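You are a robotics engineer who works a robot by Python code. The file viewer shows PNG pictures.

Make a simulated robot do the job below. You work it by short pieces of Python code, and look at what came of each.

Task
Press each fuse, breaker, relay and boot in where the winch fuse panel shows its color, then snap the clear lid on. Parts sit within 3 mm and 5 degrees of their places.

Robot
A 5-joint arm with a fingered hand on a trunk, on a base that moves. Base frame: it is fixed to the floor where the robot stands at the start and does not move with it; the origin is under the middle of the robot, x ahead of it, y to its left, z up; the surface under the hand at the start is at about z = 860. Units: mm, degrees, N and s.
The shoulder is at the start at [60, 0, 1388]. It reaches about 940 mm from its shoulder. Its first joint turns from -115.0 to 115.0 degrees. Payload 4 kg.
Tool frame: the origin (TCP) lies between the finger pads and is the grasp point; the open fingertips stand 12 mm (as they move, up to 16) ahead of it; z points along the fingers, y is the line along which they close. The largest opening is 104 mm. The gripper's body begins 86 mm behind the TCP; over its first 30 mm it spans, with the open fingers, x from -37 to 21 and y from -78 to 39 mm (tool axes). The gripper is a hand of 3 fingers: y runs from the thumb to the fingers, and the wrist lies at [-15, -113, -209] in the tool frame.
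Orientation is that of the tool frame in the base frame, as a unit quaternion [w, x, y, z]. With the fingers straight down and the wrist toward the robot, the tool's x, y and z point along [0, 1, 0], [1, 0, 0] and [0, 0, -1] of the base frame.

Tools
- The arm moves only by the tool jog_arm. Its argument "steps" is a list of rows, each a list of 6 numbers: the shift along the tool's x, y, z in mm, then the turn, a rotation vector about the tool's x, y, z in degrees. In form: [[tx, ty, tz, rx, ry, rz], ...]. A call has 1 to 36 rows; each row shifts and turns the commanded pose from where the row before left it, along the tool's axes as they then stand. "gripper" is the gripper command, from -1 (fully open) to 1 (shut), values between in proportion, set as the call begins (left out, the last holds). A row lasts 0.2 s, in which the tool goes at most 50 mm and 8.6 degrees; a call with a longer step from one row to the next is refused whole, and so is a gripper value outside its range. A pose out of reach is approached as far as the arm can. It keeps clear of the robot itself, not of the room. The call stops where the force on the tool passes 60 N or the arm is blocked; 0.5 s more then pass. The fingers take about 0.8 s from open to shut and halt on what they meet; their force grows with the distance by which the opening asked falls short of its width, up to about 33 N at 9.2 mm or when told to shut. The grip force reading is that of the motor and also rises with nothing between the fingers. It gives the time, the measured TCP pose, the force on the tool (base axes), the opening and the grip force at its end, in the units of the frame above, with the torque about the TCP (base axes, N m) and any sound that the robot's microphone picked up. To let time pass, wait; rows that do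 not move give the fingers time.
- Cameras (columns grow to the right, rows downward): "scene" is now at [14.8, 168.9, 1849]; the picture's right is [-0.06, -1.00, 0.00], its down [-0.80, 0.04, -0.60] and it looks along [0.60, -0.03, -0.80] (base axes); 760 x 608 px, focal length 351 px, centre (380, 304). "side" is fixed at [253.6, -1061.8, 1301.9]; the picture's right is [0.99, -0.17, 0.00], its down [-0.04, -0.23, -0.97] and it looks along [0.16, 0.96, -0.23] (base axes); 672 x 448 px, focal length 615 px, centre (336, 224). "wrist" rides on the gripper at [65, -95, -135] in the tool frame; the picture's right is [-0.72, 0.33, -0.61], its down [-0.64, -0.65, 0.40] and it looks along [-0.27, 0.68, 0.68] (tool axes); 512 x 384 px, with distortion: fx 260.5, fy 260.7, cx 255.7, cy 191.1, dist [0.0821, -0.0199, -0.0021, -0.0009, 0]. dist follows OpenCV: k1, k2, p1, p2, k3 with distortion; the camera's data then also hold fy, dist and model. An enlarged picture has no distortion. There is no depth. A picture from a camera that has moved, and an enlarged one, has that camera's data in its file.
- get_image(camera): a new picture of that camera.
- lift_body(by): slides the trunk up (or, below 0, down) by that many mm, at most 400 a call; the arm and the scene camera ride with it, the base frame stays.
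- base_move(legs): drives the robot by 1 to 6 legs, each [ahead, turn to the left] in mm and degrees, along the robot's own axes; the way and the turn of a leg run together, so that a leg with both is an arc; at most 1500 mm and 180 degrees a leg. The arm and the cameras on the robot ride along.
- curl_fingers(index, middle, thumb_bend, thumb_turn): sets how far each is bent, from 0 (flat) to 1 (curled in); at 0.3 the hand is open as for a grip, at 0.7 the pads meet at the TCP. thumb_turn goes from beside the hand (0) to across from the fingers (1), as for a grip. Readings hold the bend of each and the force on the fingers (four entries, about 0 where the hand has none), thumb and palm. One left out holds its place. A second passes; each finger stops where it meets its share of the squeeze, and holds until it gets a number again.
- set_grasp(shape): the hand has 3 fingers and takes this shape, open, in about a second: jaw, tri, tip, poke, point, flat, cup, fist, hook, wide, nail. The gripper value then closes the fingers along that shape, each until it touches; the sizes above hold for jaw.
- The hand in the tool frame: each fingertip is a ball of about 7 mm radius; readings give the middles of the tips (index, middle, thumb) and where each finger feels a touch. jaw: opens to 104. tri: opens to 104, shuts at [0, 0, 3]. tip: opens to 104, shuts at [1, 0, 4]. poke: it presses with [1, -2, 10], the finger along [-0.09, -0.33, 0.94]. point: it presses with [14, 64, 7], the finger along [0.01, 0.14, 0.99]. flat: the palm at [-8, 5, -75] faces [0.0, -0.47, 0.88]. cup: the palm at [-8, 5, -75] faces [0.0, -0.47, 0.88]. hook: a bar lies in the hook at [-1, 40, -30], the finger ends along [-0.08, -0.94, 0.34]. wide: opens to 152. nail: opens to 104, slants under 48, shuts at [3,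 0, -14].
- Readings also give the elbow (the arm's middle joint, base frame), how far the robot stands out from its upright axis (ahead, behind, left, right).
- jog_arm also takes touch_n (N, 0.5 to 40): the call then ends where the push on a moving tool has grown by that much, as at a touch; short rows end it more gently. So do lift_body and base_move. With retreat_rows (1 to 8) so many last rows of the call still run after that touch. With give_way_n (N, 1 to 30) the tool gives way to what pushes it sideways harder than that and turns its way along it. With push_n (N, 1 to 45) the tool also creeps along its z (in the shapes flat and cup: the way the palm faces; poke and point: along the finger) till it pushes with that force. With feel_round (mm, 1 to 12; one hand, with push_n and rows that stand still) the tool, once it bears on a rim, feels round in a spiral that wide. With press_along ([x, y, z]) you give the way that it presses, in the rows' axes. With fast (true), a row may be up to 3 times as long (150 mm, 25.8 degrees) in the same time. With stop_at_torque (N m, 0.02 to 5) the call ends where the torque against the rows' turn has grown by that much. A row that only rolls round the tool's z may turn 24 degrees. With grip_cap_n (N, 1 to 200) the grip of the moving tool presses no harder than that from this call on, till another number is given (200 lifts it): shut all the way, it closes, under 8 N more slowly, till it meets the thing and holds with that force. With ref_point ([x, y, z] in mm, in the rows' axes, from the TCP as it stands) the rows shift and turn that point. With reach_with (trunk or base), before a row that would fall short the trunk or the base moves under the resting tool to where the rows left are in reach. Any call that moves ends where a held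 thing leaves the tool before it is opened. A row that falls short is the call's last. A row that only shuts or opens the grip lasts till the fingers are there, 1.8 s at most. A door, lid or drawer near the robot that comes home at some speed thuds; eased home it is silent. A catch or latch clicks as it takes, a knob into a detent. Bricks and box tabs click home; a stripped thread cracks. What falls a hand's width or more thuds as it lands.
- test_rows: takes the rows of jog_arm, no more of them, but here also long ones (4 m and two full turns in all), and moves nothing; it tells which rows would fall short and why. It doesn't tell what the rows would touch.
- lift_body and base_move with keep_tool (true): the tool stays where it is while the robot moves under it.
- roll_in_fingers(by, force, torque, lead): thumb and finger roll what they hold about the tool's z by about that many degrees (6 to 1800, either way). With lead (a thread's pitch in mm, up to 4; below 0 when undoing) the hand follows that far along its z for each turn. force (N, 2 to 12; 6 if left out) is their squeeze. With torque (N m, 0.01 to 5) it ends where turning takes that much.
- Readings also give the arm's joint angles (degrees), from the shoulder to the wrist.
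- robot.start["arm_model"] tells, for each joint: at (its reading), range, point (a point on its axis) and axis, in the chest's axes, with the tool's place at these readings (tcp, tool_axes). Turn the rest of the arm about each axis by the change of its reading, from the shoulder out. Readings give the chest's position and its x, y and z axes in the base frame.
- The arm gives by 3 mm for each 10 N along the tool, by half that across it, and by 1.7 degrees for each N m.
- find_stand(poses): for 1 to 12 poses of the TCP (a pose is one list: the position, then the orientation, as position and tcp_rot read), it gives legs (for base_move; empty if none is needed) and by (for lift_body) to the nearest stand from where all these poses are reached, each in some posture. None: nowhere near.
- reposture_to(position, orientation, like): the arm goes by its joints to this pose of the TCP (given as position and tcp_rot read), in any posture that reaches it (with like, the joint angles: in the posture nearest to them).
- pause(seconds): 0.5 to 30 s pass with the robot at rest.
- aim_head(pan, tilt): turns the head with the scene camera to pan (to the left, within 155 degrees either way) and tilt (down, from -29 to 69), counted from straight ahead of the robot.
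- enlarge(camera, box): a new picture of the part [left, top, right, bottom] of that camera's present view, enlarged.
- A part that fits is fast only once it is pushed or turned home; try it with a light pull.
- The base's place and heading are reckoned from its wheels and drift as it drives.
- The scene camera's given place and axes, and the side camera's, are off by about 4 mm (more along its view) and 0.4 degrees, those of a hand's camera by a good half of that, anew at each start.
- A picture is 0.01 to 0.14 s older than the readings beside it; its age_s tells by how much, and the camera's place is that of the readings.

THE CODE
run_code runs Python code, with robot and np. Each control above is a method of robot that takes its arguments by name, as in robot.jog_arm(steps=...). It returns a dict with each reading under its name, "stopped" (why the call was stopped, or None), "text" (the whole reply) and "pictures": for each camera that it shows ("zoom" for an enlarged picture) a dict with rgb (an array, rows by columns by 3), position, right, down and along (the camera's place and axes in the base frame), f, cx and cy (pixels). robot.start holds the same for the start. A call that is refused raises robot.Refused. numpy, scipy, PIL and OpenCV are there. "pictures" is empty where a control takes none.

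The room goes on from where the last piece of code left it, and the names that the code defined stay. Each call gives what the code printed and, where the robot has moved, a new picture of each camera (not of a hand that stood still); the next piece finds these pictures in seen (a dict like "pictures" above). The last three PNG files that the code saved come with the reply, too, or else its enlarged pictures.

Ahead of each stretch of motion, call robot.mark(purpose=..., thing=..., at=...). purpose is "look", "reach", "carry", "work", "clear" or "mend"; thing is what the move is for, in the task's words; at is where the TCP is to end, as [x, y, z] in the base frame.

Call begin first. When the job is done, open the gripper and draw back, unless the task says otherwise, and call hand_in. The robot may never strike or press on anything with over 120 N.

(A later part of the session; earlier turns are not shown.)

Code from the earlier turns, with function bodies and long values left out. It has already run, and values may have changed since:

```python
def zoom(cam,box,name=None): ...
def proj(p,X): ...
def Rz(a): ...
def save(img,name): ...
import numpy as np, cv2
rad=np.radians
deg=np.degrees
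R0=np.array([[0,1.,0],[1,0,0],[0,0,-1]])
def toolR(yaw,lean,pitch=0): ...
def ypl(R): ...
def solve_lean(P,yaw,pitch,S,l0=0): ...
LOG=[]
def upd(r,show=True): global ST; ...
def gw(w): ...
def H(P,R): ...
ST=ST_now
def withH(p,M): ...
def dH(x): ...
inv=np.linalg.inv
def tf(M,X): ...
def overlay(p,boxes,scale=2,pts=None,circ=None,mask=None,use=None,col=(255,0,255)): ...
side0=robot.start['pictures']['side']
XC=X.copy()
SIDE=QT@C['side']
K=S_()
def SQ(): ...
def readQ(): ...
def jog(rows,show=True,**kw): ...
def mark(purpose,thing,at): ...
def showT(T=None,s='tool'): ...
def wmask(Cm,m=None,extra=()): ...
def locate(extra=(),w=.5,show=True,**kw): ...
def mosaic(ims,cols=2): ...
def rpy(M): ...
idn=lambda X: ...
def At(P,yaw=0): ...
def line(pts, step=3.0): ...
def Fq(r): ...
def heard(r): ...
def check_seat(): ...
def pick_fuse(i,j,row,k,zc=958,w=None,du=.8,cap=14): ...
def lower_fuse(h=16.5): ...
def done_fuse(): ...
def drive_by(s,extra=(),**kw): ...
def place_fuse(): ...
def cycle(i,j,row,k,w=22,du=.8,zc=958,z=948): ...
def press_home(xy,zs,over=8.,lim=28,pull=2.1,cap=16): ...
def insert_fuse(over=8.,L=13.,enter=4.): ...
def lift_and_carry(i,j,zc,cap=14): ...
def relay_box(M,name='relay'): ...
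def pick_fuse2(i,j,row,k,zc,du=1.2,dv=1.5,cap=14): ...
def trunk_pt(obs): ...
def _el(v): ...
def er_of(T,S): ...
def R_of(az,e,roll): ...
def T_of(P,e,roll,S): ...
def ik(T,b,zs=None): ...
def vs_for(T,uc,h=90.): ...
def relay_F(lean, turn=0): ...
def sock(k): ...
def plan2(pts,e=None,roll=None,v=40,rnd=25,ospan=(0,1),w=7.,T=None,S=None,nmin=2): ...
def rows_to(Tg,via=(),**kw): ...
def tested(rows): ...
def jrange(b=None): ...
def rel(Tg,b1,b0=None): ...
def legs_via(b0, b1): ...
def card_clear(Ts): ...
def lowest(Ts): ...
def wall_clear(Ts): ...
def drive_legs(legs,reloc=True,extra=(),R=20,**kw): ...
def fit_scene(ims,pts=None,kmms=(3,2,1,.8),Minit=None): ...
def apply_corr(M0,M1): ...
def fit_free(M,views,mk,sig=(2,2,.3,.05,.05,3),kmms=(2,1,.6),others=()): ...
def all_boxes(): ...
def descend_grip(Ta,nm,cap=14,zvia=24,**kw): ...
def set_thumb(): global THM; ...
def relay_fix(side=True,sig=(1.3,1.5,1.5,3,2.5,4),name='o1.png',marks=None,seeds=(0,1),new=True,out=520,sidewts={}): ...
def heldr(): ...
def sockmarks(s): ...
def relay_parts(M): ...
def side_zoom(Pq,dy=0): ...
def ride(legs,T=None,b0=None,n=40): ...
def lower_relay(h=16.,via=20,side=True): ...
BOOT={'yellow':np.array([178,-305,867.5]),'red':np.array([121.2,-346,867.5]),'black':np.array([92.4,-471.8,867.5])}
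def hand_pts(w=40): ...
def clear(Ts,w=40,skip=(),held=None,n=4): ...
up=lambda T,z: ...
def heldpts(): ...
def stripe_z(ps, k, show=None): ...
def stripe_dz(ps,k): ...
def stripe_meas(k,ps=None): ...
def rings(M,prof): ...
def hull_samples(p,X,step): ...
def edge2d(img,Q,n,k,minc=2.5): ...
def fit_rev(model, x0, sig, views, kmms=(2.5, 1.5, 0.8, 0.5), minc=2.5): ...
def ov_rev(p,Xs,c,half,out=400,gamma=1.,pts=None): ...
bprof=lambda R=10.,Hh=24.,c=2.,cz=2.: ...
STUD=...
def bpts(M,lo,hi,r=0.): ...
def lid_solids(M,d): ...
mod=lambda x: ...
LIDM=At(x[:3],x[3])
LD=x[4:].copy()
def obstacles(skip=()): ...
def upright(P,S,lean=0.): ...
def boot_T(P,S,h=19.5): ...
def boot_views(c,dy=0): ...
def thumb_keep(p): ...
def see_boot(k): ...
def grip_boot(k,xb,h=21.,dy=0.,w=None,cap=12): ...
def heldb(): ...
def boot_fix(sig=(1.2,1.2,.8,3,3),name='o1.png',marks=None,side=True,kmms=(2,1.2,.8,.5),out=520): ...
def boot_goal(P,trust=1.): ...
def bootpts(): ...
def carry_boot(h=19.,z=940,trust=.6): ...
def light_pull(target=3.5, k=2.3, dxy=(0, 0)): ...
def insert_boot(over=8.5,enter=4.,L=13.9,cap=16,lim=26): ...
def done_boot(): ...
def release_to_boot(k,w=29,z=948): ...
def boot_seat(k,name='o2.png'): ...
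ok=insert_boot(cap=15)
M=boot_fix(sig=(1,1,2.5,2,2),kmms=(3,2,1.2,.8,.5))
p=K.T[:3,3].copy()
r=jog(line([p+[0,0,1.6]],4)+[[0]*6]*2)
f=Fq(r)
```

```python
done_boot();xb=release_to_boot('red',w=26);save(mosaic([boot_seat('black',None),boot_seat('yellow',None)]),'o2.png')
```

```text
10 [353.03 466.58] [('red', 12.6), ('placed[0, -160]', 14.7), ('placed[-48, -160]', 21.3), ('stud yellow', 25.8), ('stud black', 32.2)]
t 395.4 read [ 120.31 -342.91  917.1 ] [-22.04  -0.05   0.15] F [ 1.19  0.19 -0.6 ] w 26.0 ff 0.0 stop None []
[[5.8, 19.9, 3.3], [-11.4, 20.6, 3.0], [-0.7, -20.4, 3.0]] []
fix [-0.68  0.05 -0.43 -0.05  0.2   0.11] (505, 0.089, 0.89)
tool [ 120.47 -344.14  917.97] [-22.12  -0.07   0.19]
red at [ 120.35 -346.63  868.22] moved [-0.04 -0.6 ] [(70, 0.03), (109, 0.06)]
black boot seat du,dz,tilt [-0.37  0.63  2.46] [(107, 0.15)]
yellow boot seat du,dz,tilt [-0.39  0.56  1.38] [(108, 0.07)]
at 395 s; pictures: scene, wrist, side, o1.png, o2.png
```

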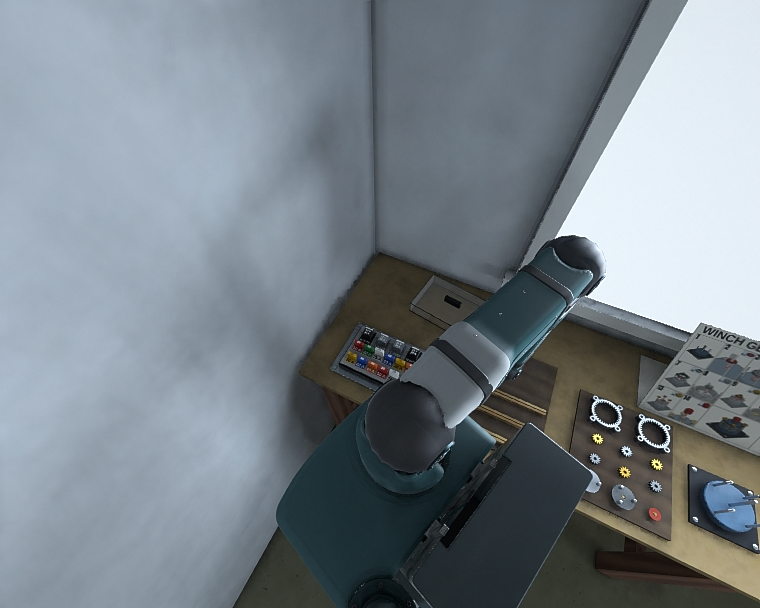

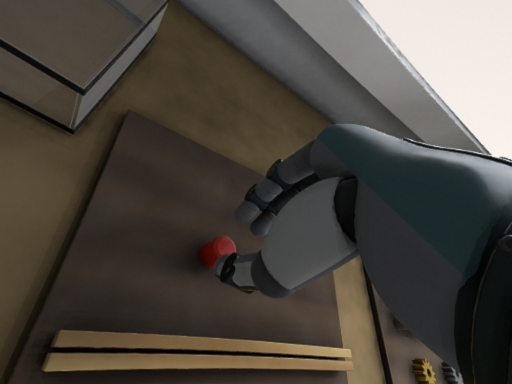

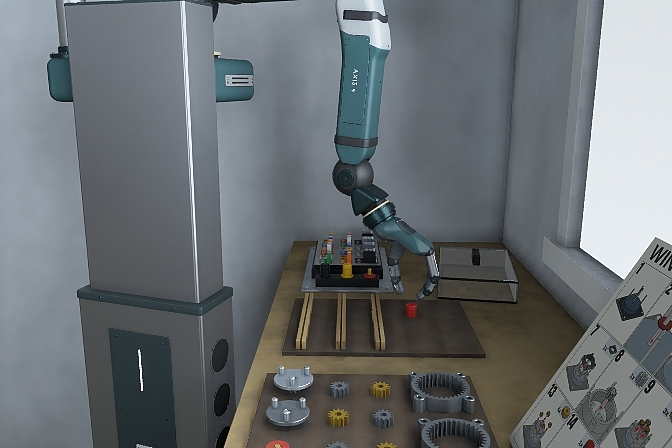

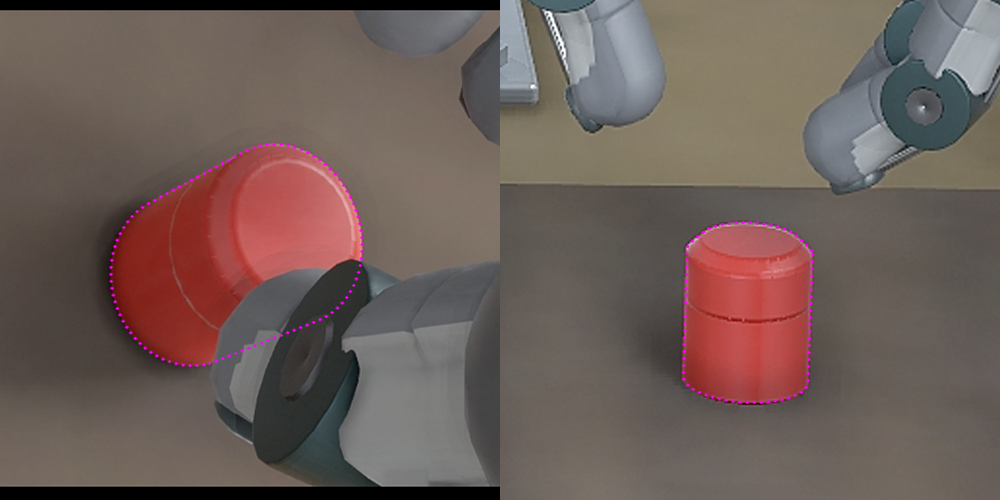

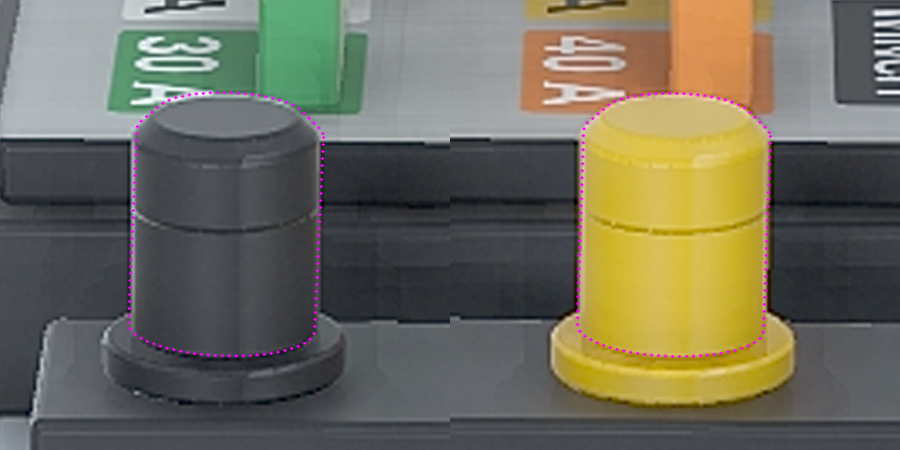

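```python
def grip_boot(k,xb,h=21.,dy=0.,w=None,cap=12):
    Ta=boot_T(np.array([*xb[:2],867.9]),SQ(),h);Ta=upright(Ta[:3,3]+dy*Ta[:3,1],SQ());g=Ta[:3,3];K.nm=k+' boot';K.bk=k;K.sl=STUD[k]
    mark('reach',K.nm,g);jog(rows_to(Ta,via=[g+[0,0,20]],v=14,rnd=10,ospan=(0,.6)),**({'gripper':gw(w)} if w else {}))
    assert abs(np.linalg.norm(ST['wrist_force']))<3.5 and max(ST['finger forces'])<1,'touched something'
    r=jog([[0]*6]*3,gripper=1,grip_cap_n=cap);print(r['finger forces'],r['fingertips'])
    K.F=inv(K.T)@H([*xb[:2],867.9],Rz(rad(ypl(K.T[:3,:3])[0])));BOOT.pop(k)
grip_boot('red',xb,h=20.8,dy=.3)
assert min(ST['finger forces'][0],ST['finger forces'][1],ST['finger forces'][4])>1.5
locate(heldb(),kmms=(2.5,1.2,.6),w=.3);M=boot_fix(name='o2.png',sig=(2,2,1.5,4,4),kmms=(3,2,1.2,.8,.5))
assert np.abs(deg(M[:2,2])).max()<5
M=carry_boot(h=20.,z=944)
```

```text
t 396.6 read [ 124.33 -343.91  889.6 ] [-22.53   0.26  -0.  ] F [0.51 0.44 0.3 ] w 26.0 ff 0.0 stop None []
t 398.1 read [ 124.35 -344.    889.8 ] [-22.53   0.2   -0.1 ] F [1.   0.56 1.1 ] w 10.4 ff 10.6 stop None ['mean force: [0.11, 0.11, 0.2]', 'touch: [[2.8, 7.3, 3.7], [-7.8, 8.3, 4.5], [-1.0, -9.5, 2.6]]']
[7.9, 5.0, 0.0, 0.0, 11.6, 0.0] [[5.6, 10.5, 3.5], [-10.9, 12.0, 4.3], [-0.3, -15.6, 3.9]]
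fix [ 1.24 -0.07  0.48  0.11 -0.07 -0.16] (469, 0.081, 0.91)
tool [ 122.64 -344.97  889.18] [-22.41   0.12  -0.02]
held [-1.46 -0.73 -0.08 -0.46  0.58] [(51, 0.02), (82, 0.04)] bottom [ 119.78 -346.83  868.3 ] tilt u,v [0.64 0.1 ] in tool [-2.72 -1.76  3.88]
9 [380.87 487.56] [('stud red', 6.3), ('placed[0, -160]', 16.8), ('studblock', 24.1), ('stud yellow', 26.3)]
t 400.4 read [  49.23 -156.21  929.5 ] [ 1.66  0.27 -0.22] F [-0.27 -0.58 -0.3 ] w 10.0 ff 11.8 stop None ['touch: [[2.8, 8.1, 4.2], [-9.7, 7.4, 3.4], [-1.4, -9.6, 3.5]]']
[6.0, 5.0, 0.0, 0.1, 10.7, 0.0]
fix [ 0.25  1.68 -0.37  0.16  0.05  0.08] (759, 0.081, 0.83)
tool [  50.12 -155.41  928.33] [ 1.72  0.37 -0.28]
held [ 0.08 -0.27 -0.23  1.85  0.28] [(49, 0.03), (74, 0.07)] bottom [  48.37 -157.94  907.2 ] tilt u,v [ 0.64 -1.75] in tool [-3.03 -1.68  4.12]
at 400 s; pictures: scene, wrist, side, o2.png, o1.png
```

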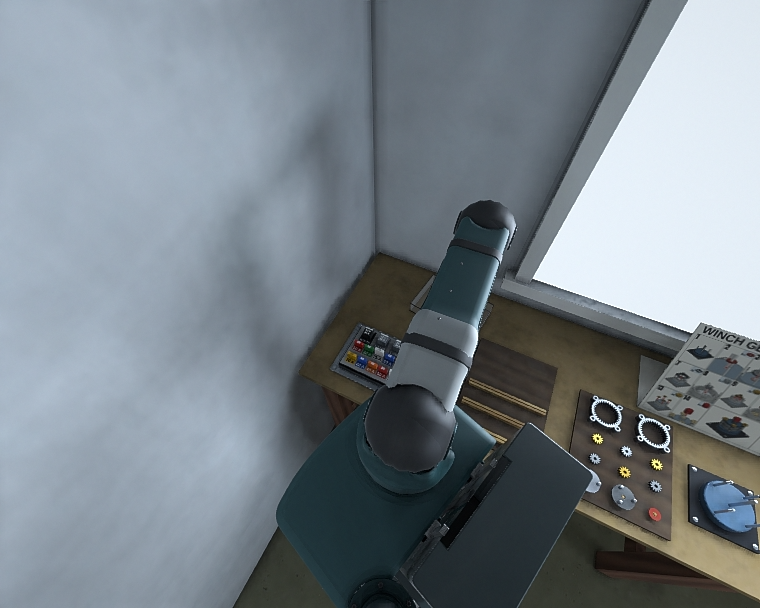

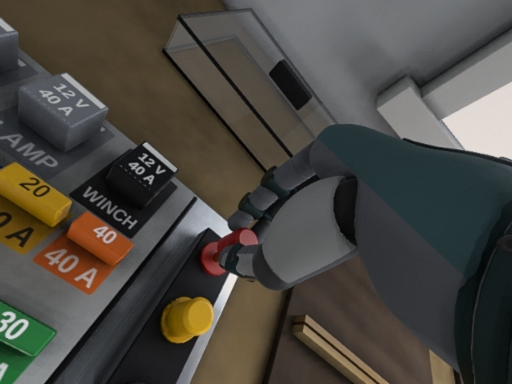

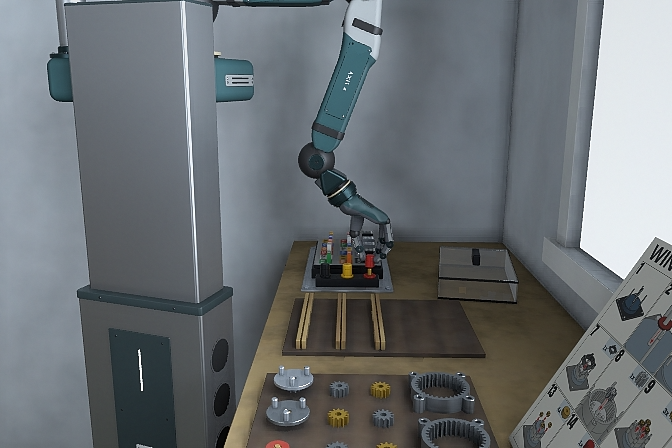

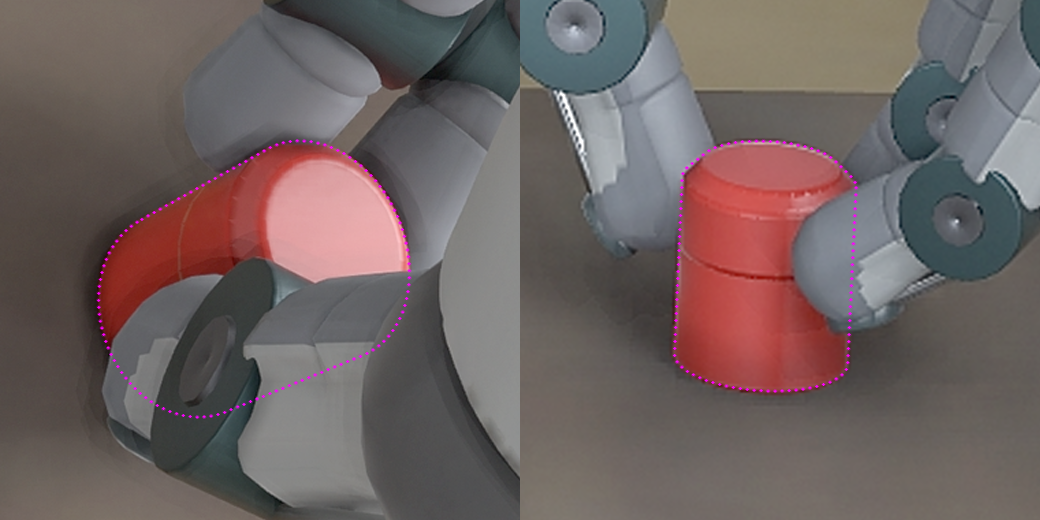

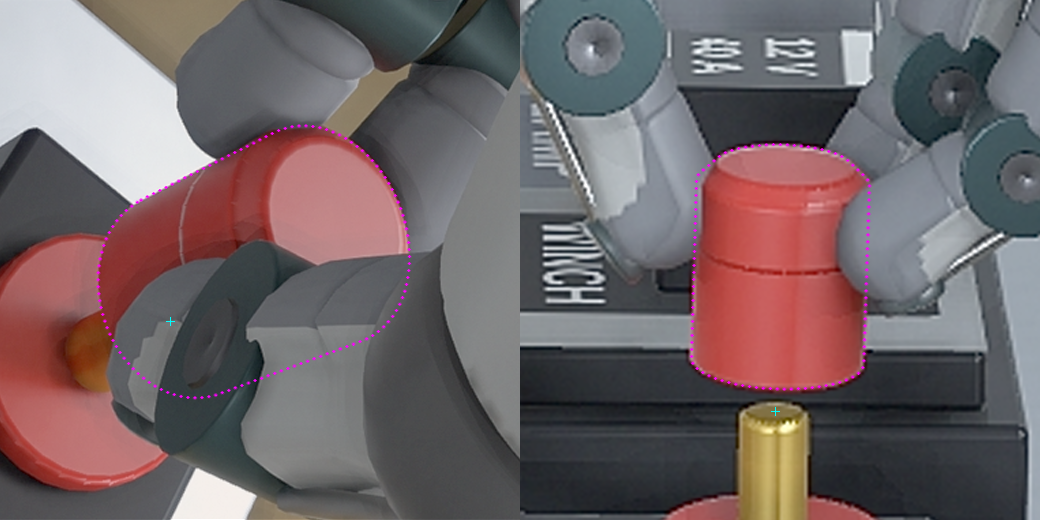

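```python
def light_pull(target=3.5,k=2.3):
    # ease off into a small pull, reading the force at each step
    f=Fq(LOG[-1]);K.T=readQ();hs=[]
    for aim in (-.5,-target,-target):
        dz=(f[2]-aim)/k
        if dz<.3: continue
        p=K.T[:3,3].copy();r=jog(line([p+[0,0,dz]],4)+[[0]*6]*2,show=False);f=Fq(r);K.T=readQ();hs+=heard(r);print('  up',round(dz,1),'force',f,heard(r))
        if hs or f[2]<-target*.7: break
    return f[2]<-1.8 and not hs
ok=insert_boot(cap=15);print(ok,ST['finger forces'],ST['fingertips'])
locate(heldb(),kmms=(2.5,1.2,.6));M=boot_fix(sig=(1,1,2.5,2,2),kmms=(3,2,1.2,.8,.5));print('seat error',M[:3,3]-K.sl)
```

```text
t 401.5 read [  50.51 -156.96  920.1 ] [ 4.   -1.47 -0.86] F [ 0.44  1.14 -0.6 ] w 10.0 ff 11.8 stop None ['touch: [[3.4, 8.5, 3.9], [-8.3, 7.2, 3.9], [-0.2, -9.8, 2.6]]']
t 403.7 read [  50.8  -156.48  907.5 ] [ 4.01 -1.44 -1.18] F [-1.26  0.1  19.2 ] w 11.6 ff 15.2 stop None ['mean force: [-1.71, 0.48, 19.41]', 'touch: [[3.7, 5.8, 4.7], [-8.2, 7.9, 4.0], [-0.1, -9.9, 3.6]]', 'heard: snap']
!! reading differs from reckoning by 7.2483527036251205
pressed [-1.78  0.05 19.41] ['heard: snap']
!! reading differs from reckoning by 7.2909628952163255
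  up 8.7 force [-0.55  1.07 -1.44] []
  up 0.8 force [-1.89 -0.64 -3.18] []
True [7.2, 6.1, 0.1, 0.0, 14.2, 0.0] [[6.3, 9.2, 4.4], [-11.6, 13.0, 4.6], [0.8, -15.1, 2.1]]
fix [-0.72 -0.2  -0.35 -0.1  -0.03  0.01] (692, 0.078, 0.83)
tool [  49.98 -157.11  908.65] [ 3.93 -1.39 -1.03]
held [-0.54  0.64  0.7  -0.83  0.07] [(47, 0.08), (72, 0.06)] bottom [  48.05 -159.97  888.28] tilt u,v [-0.16  0.82] in tool [-2.39 -2.21  3.4 ]
seat error [-0.1  -0.07  0.48]
at 406 s; pictures: scene, wrist, side, o1.png
```

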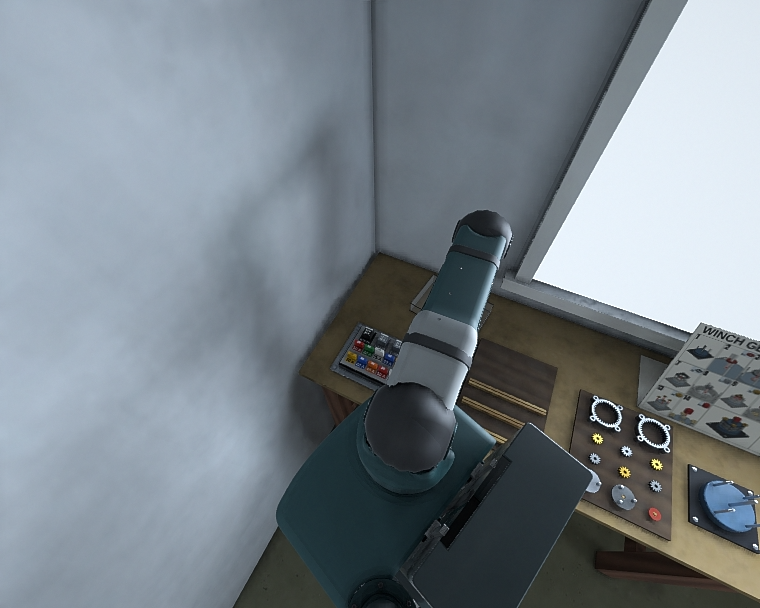

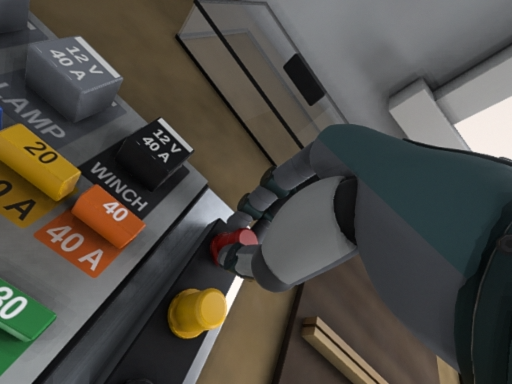

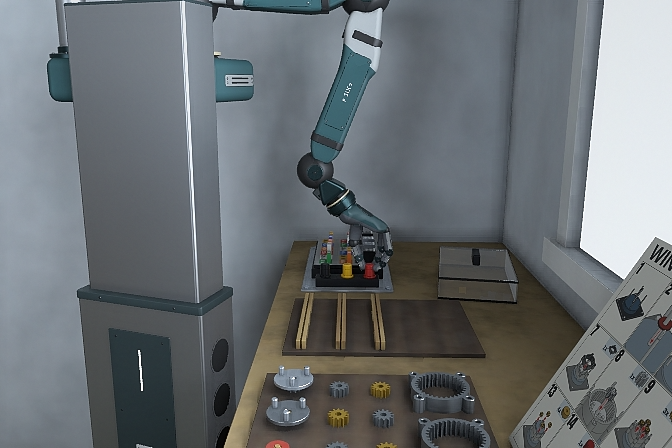

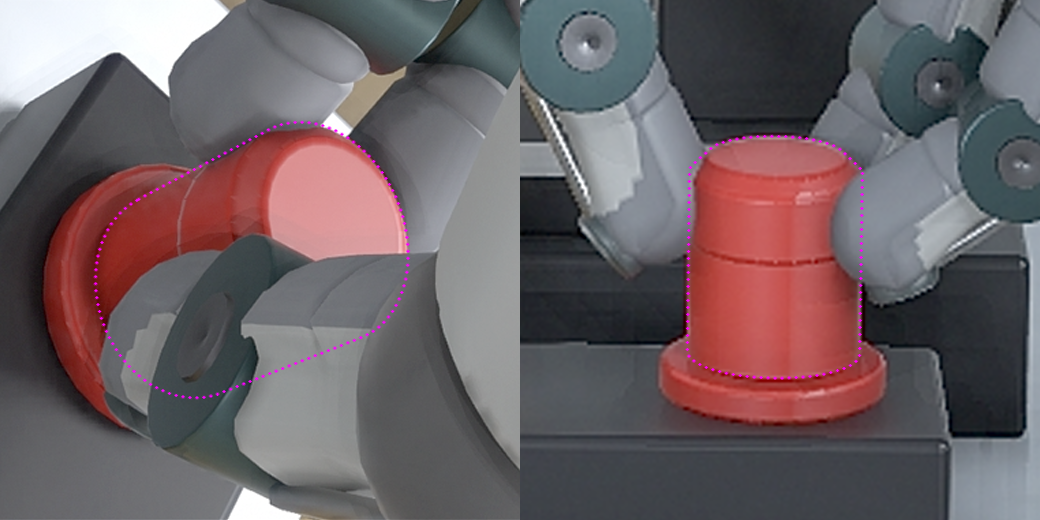

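```python
done_boot()
def lid_grasp(M,hc=12.5):
    y=ypl(M[:3,:3]@R0)[0];Pc=tf(M,[0,0,LD[2]+hc])[0];l=solve_lean(Pc,y,0,SQ(),9)
    for i in range(3): R=toolR(y,l);P=Pc-R@[-.7,-1.2,3.5];l=solve_lean(P,y,0,SQ(),l)
    return H(P,toolR(y,l))
Ta=lid_grasp(LIDM);showT(Ta);Th=up(Ta,31);g=Th[:3,3];p0=K.T[:3,3].copy();Tc=up(K.T,1.3)
rows=rows_to(Th,via=[[p0[0],p0[1],958],[g[0]-25,g[1]-3,962]],v=40,w=8.,rnd=22,ospan=(.1,.95),T=Tc);print(len(rows),jrange()[:,5],clear(K.poses[2:],26,n=5))
mark('reach','clear lid',g);K.T=Tc
jog([[0]*6]*2+rows,gripper=gw(26),grip_cap_n=16);print(ST['fingertips'],heard(LOG[-1]))
save(mosaic([boot_seat(k,None) for k in STUD],3),'o2.png')
ps=withH(side_zoom(np.array([50,0,915.])),SIDE);print([stripe_meas(k,ps) for k in(3,2,1,0)])
ps=withH(side_zoom(np.array([0,-30,905.])),SIDE);save(overlay(ps,all_boxes(),scale=2,use=lambda s:s=='placed'),'o1.png')
```

```text
tool [ 283.45 -123.97  923.78] [-8.63  9.37 -0.  ]
9 [376.57 552.36] [('fin', 12.7), ('placed[48, -160]', 21.6), ('placed[0, -160]', 28.0), ('lid', 31.1), ('stud red', 32.5)]
t 408.8 read [ 283.41 -121.27  955.8 ] [-8.43  9.3   0.27] F [-0.27  1.07 -0.1 ] w 26.9 ff 0.1 stop None []
[[5.8, 20.2, 4.5], [-11.4, 19.3, 3.5], [0.0, -21.1, 3.7]] []
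black boot seat du,dz,tilt [-0.37  0.61  2.4 ] [(106, 0.16)]
yellow boot seat du,dz,tilt [-0.38  0.56  1.32] [(108, 0.08)]
red boot seat du,dz,tilt [-0.57  0.56  2.11] [(107, 0.12)]
[array([1.26, 0.99]), array([1.52, 0.95]), array([1.23, 1.  ]), array([1.41, 0.94])]
at 409 s; pictures: scene, wrist, side, o2.png, o1.png
```

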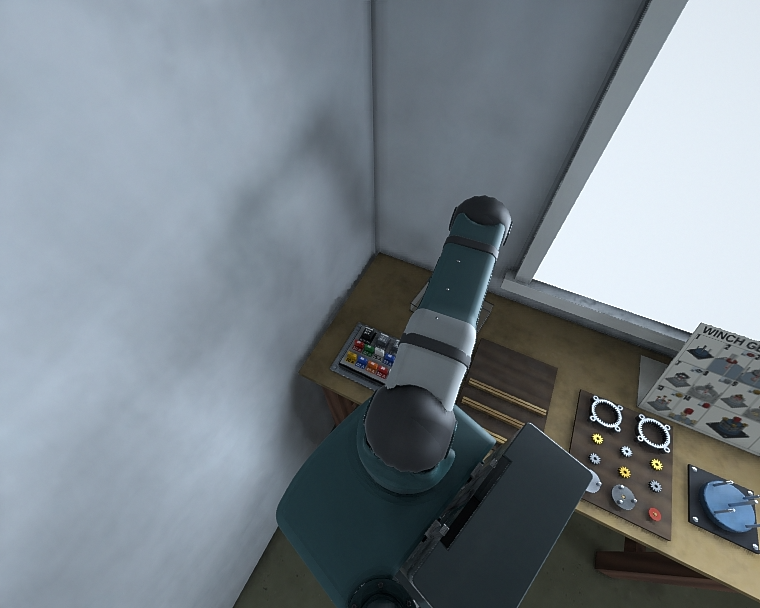

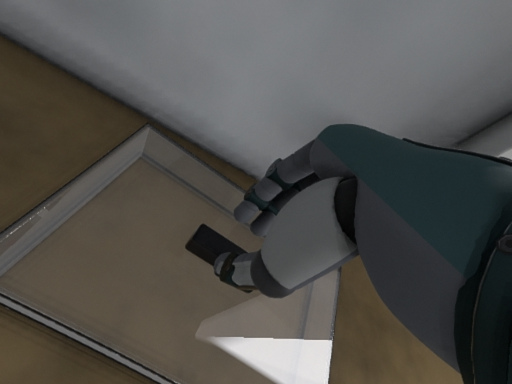

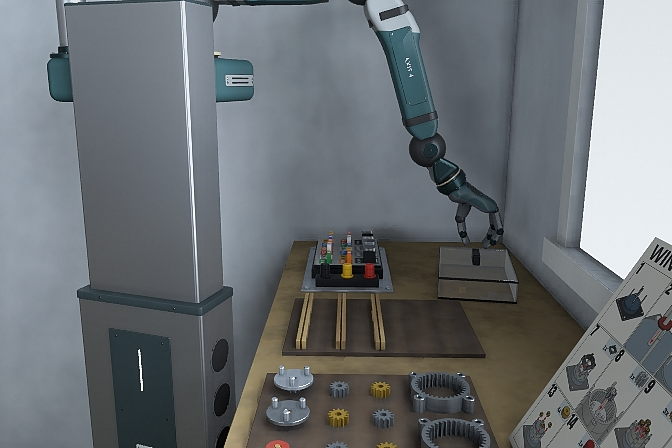

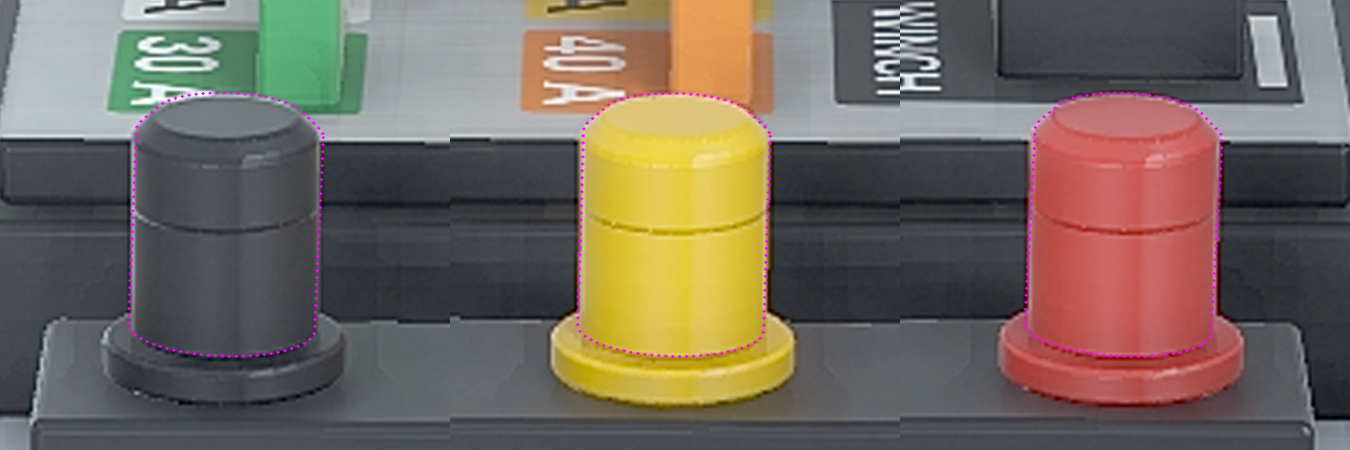

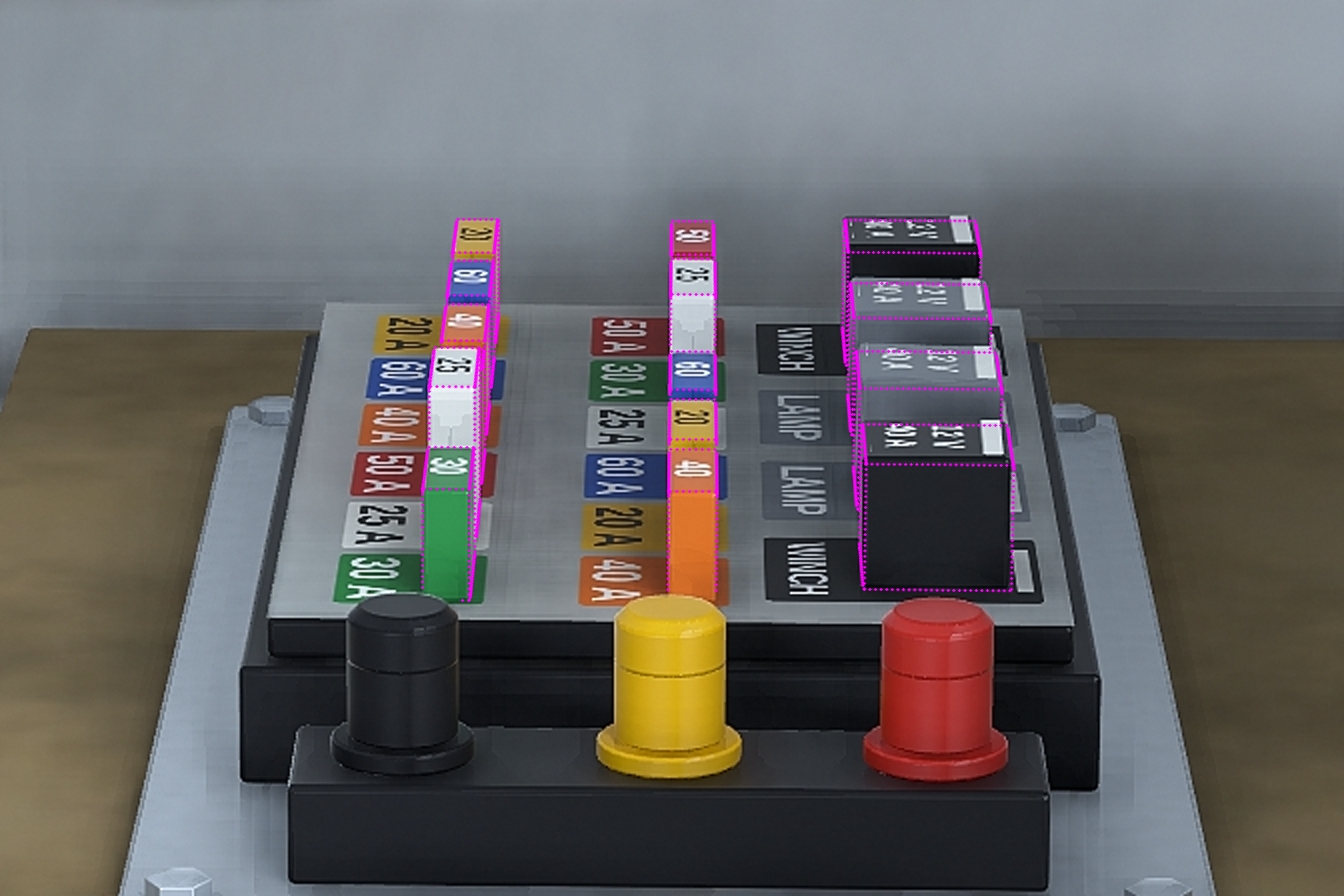

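```python
LT=[[0,100,200,250],[0,234,200,384],[170,234,370,384],[150,190,290,295]]
def hand_keep(grow=0):
    mk=wmask(K.T@XC)
    return lambda Q,n,X,si:~mk(X)
def lid_fit(M0,views,sig=(3,3,1.5,.5,.5,.7),kmms=(3,2,1.2,.7,.5),piv=(0,0,60.)):
    Pv=H(np.array(piv),np.eye(3));MM=lambda x:M0@Pv@dH(x)@inv(Pv)
    x,q=fit_rev(lambda x:lid_solids(MM(x),LD),np.zeros(6),sig,views,kmms=kmms);return MM(x),x,q
pws=[withH(zoom('wrist',b),K.T@XC) for b in LT]
M,x,q=lid_fit(LIDM,[(p,hand_keep(),1.) for p in pws],sig=(3,3,1.5,.15,.15,.4));print(x,q)
p=withH(robot.get_image(camera='wrist')['pictures']['wrist'],K.T@XC)
psl=withH(zoom('side',[420,215,540,308]),SIDE);M2,x2,q2=lid_fit(LIDM,[(psl,None,1.)],sig=(2,.5,1,.1,.1,.3));print('side',x2,q2)
save(mosaic([ov_rev(pws[0],lid_solids(M,LD),tf(M,[45,85,40])[0],80,600,.7),ov_rev(pws[1],lid_solids(M,LD),tf(M,[-50,60,40])[0],70,600,.7),ov_rev(pws[3],lid_solids(M,LD),tf(M,[0,0,65])[0],42,600,.7),ov_rev(psl,lid_solids(M2,LD),tf(M,[0,0,65])[0],60,600,.7)]),'o1.png')
```

```text
[ 1.29 -2.07 -1.17  0.1  -0.49 -0.21] [(253, 0.25), (207, 0.1), (33, 0.12), (128, 0.19), (175, 0.18), (38, 0.07), (111, 0.01), (54, 0.58), (59, 0.1), (34, 0.04), (90, 0.15)]
side [ 0.54  0.64 -0.08  0.04  0.09 -0.01] [(593, 0.1), (573, 0.11), (112, 0.19)]
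at 409 s; pictures: o1.png
```

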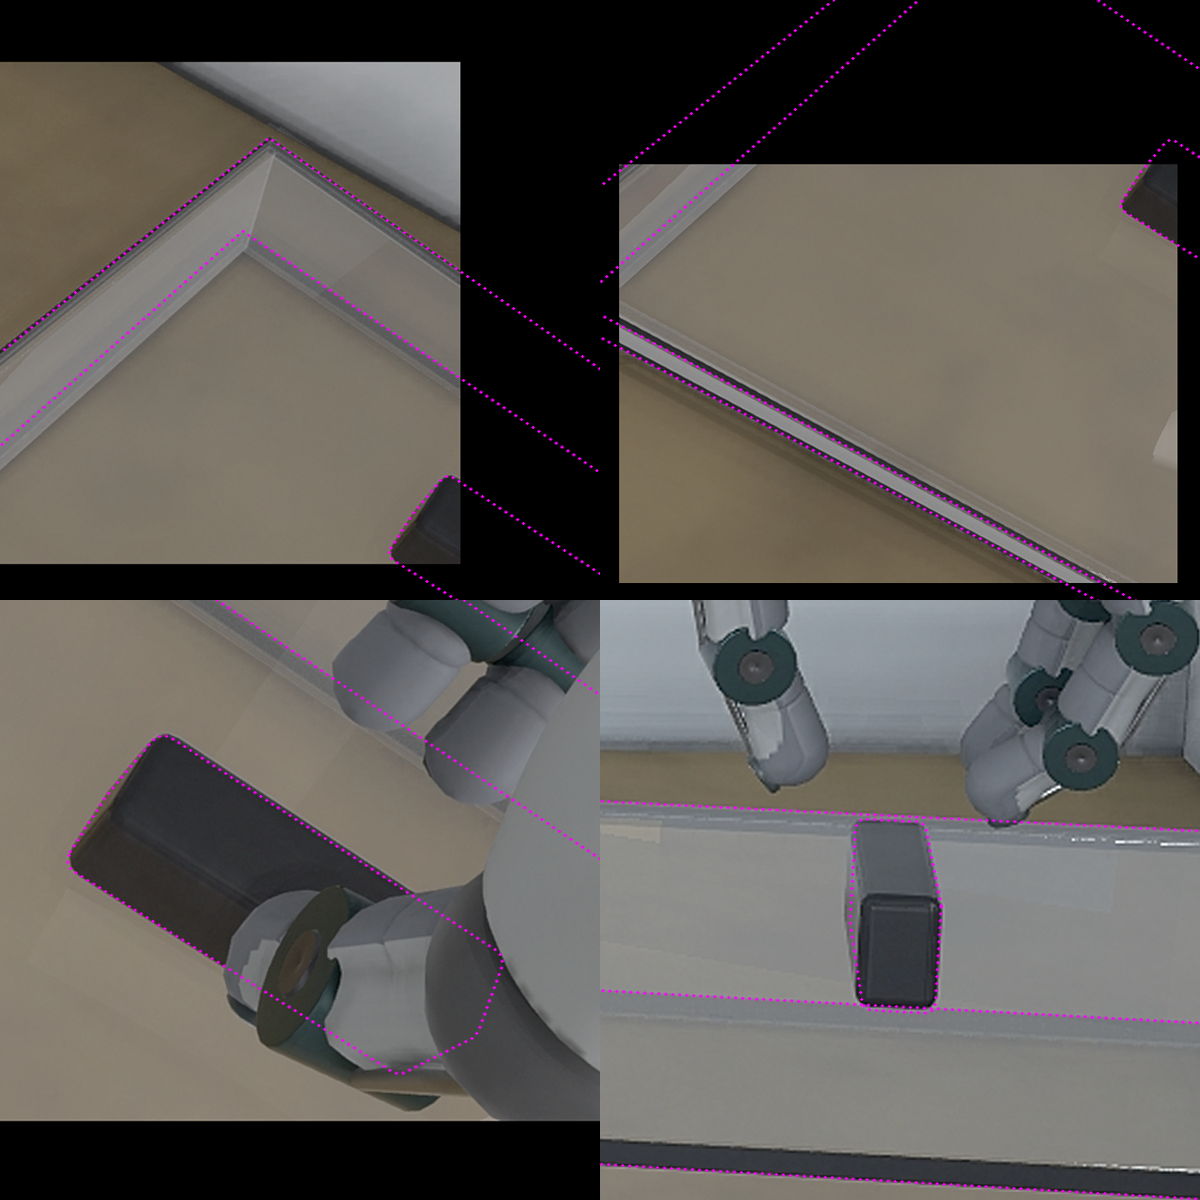

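```python
LD[4]=7.8
M,x,q=lid_fit(M,[(p,hand_keep(),1.) for p in pws],sig=(1,1,1,.05,.05,.2),kmms=(1.2,.7,.5));print(x)
Tk=LIDM@inv(M)@K.T;showT(Tk);showT(K.T);showT(readQ())
K.T=H(Tk[:3,3],Rz(rad(ypl(Tk[:3,:3])[0]-ypl(readQ()[:3,:3])[0]))@readQ()[:3,:3]);showT()
Ta=lid_grasp(LIDM);g=Ta[:3,3];mark('reach','clear lid',g)
jog(rows_to(Ta,via=[g+[0,0,22]],v=14,rnd=10,ospan=(0,.6)))
assert abs(np.linalg.norm(ST['wrist_force']))<3.5 and max(ST['finger forces'])<1,'touched something'
r=jog([[0]*6]*3,gripper=1,grip_cap_n=16);print(r['finger forces'],r['fingertips']);K.nm='clear lid';K.F=inv(K.T)@LIDM
pws=[withH(zoom('wrist',b),K.T@XC) for b in LT]
M,x,q=lid_fit(LIDM,[(p,hand_keep(),1.) for p in pws],sig=(2,2,1.5,.3,.3,.7));print('wrist',x,q)
psl=withH(zoom('side',[420,215,540,308]),SIDE);M2,x2,q2=lid_fit(LIDM,[(psl,None,1.)],sig=(2,.5,1,.2,.3,.7));print('side',x2,q2)
save(mosaic([ov_rev(pws[3],lid_solids(M,LD),tf(M,[0,0,65])[0],42,600,.7),ov_rev(psl,lid_solids(M2,LD),tf(M,[0,0,65])[0],50,600,.7)]),'o1.png')
```

```text
[-0.34  0.13  0.5   0.09 -0.04  0.06]
tool [ 283.14 -121.85  955.45] [-8.52  9.12  0.51]
tool [ 283.45 -123.97  954.78] [-8.67  9.32 -0.01]
tool [ 283.41 -121.27  955.8 ] [-8.43  9.3   0.27]
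tool [ 283.14 -121.85  955.45] [-8.52  9.3   0.27]
t 410.1 read [ 285.01 -125.61  923.  ] [-8.64  9.32 -0.29] F [-0.61  0.78  0.4 ] w 26.9 ff 0.0 stop None []
t 411.7 read [ 285.3  -125.54  923.3 ] [-8.55  9.26 -0.39] F [ 1.04 -0.87  0.5 ] w 11.1 ff 15.9 stop None ['mean force: [0.56, -0.11, 0.17]', 'touch: [[4.7, 7.2, 4.5], [-9.4, 6.9, 4.3], [0.4, -8.4, 3.2]]']
[9.7, 5.6, 0.0, 0.0, 14.3, 0.0] [[4.4, 11.4, 3.4], [-10.1, 12.5, 4.0], [0.3, -14.5, 3.2]]
wrist [ 0.16  0.73 -0.44  0.02  0.06  0.01] [(193, 0.21), (168, 0.2), (30, 0.13), (140, 0.31), (184, 0.15), (7, 0.22), (105, 0.07), (101, 0.5), (21, 0.25), (52, 0.2)]
side [-0.47  0.03  0.07  0.04  0.04  0.02] [(557, 0.14), (553, 0.08), (123, 0.24)]
at 412 s; pictures: scene, wrist, side, o1.png
```

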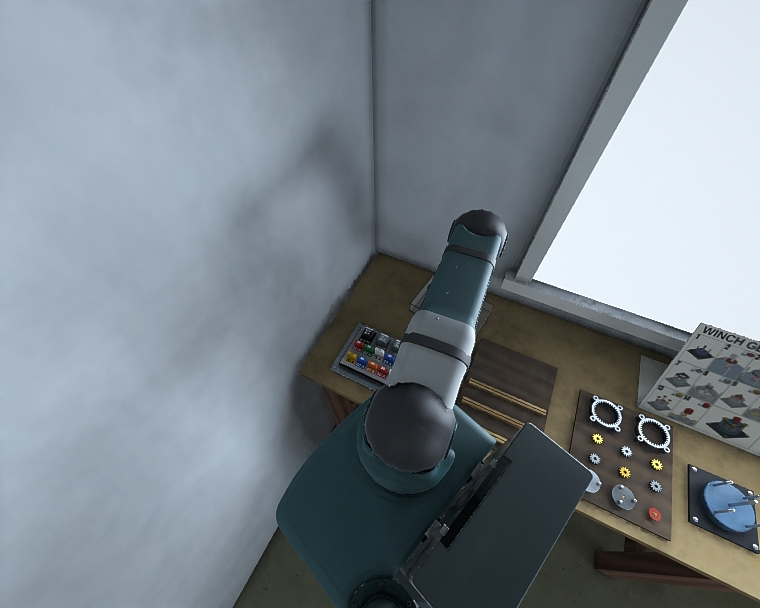

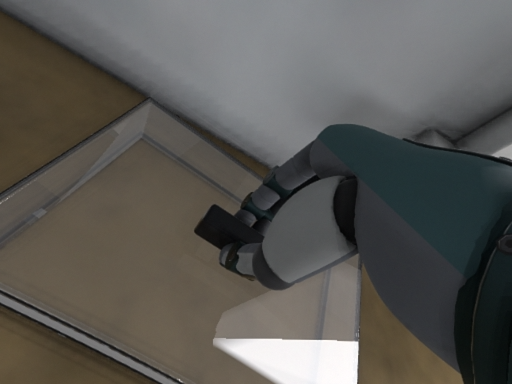

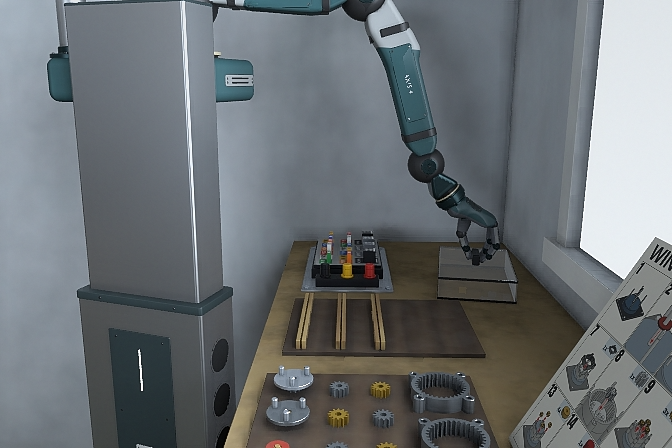

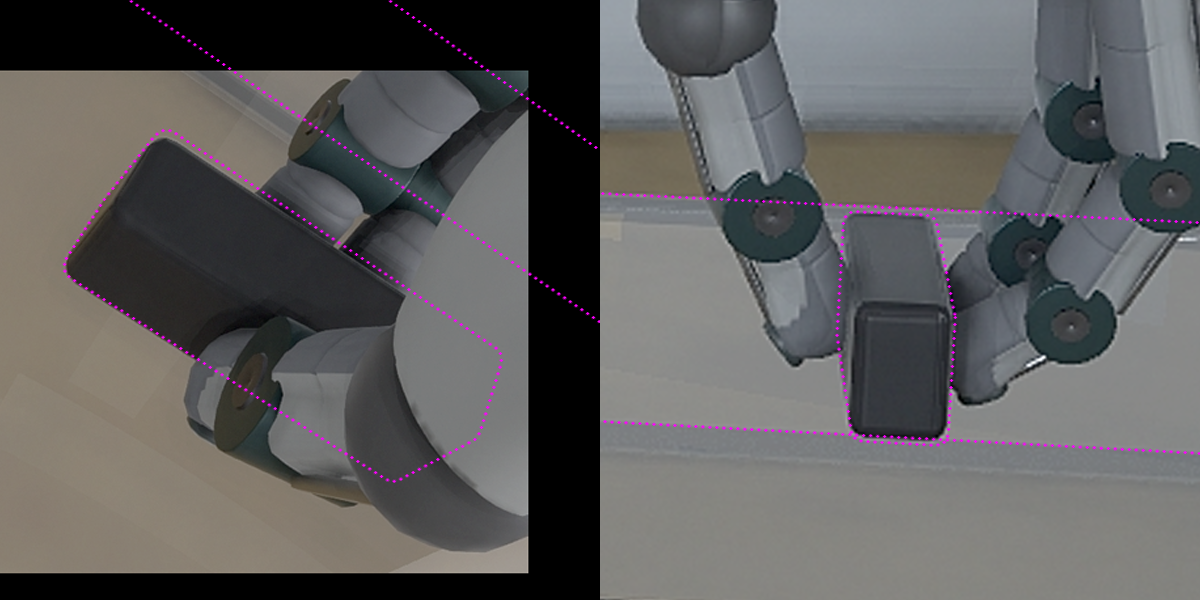

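```python
LD[4]=7.1;K.F=inv(K.T)@M
SEAT=At([0,0,888.9]);print(ST['trunk travel left (down, up)'])
mark('carry','clear lid',(up(SEAT,52)@inv(K.F))[:3,3])
r=upd(robot.lift_body(by=28));K.T=up(K.T,28);print(ST['finger forces'],ST['fingertips']);showT(readQ())
def lid_views(scene=None):
    pws=[withH(zoom('wrist',b),K.T@XC) for b in LT];M=K.T@K.F
    c=proj(withH(side0,SIDE),tf(M,[0,0,30]))[0];psl=withH(zoom('side',[c[0]-63,c[1]-42,c[0]+63,c[1]+42]),SIDE)
    return pws,psl
pws,psl=lid_views()
M,x,q=lid_fit(K.T@K.F,[(p,hand_keep(),1.) for p in pws],sig=(2,2,1.5,1.5,1.5,1));print('wrist',x,q,M[:3,3],rpy(M))
M2,x2,q2=lid_fit(M,[(psl,None,1.)],sig=(2,.5,1.5,1,1,1));print('side',x2,q2,M2[:3,3],rpy(M2))
save(mosaic([ov_rev(pws[0],lid_solids(M,LD),tf(M,[45,85,40])[0],80,600,.7),ov_rev(psl,lid_solids(M2,LD),tf(M,[0,0,30])[0],105,600,.7)]),'o1.png')
```

```text
[-954.0, 36.0]
t 412.7 read [ 283.24 -124.71  950.  ] [-8.64  9.32 -0.29] F [ 0.27 -0.24 -2.  ] w 10.7 ff 16.0 stop None ['touch: [[4.8, 7.2, 3.8], [-9.8, 6.8, 4.3], [-0.1, -8.3, 3.1]]']
[9.2, 5.2, 0.0, 0.0, 14.5, 0.0] [[6.0, 11.1, 4.1], [-10.1, 12.5, 4.0], [0.3, -14.5, 3.2]]
tool [ 283.24 -124.71  950.  ] [-8.64  9.32 -0.29]
wrist [-0.38 -0.01 -0.71 -0.4   0.7  -0.03] [(208, 0.15), (165, 0.14), (30, 0.13), (118, 0.24), (119, 0.31), (8, 0.26), (91, 0.05), (48, 0.4), (21, 0.31), (69, 0.11)] [ 281.29 -123.44  886.37] [-0.32  0.78 -8.65]
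side [-0.29  2.03 -0.95  0.15  0.06 -0.08] [(527, 0.09), (554, 0.06), (107, 0.27)] [ 281.26 -121.23  885.42] [-0.17  0.83 -8.73]
at 413 s; pictures: scene, wrist, side, o1.png
```

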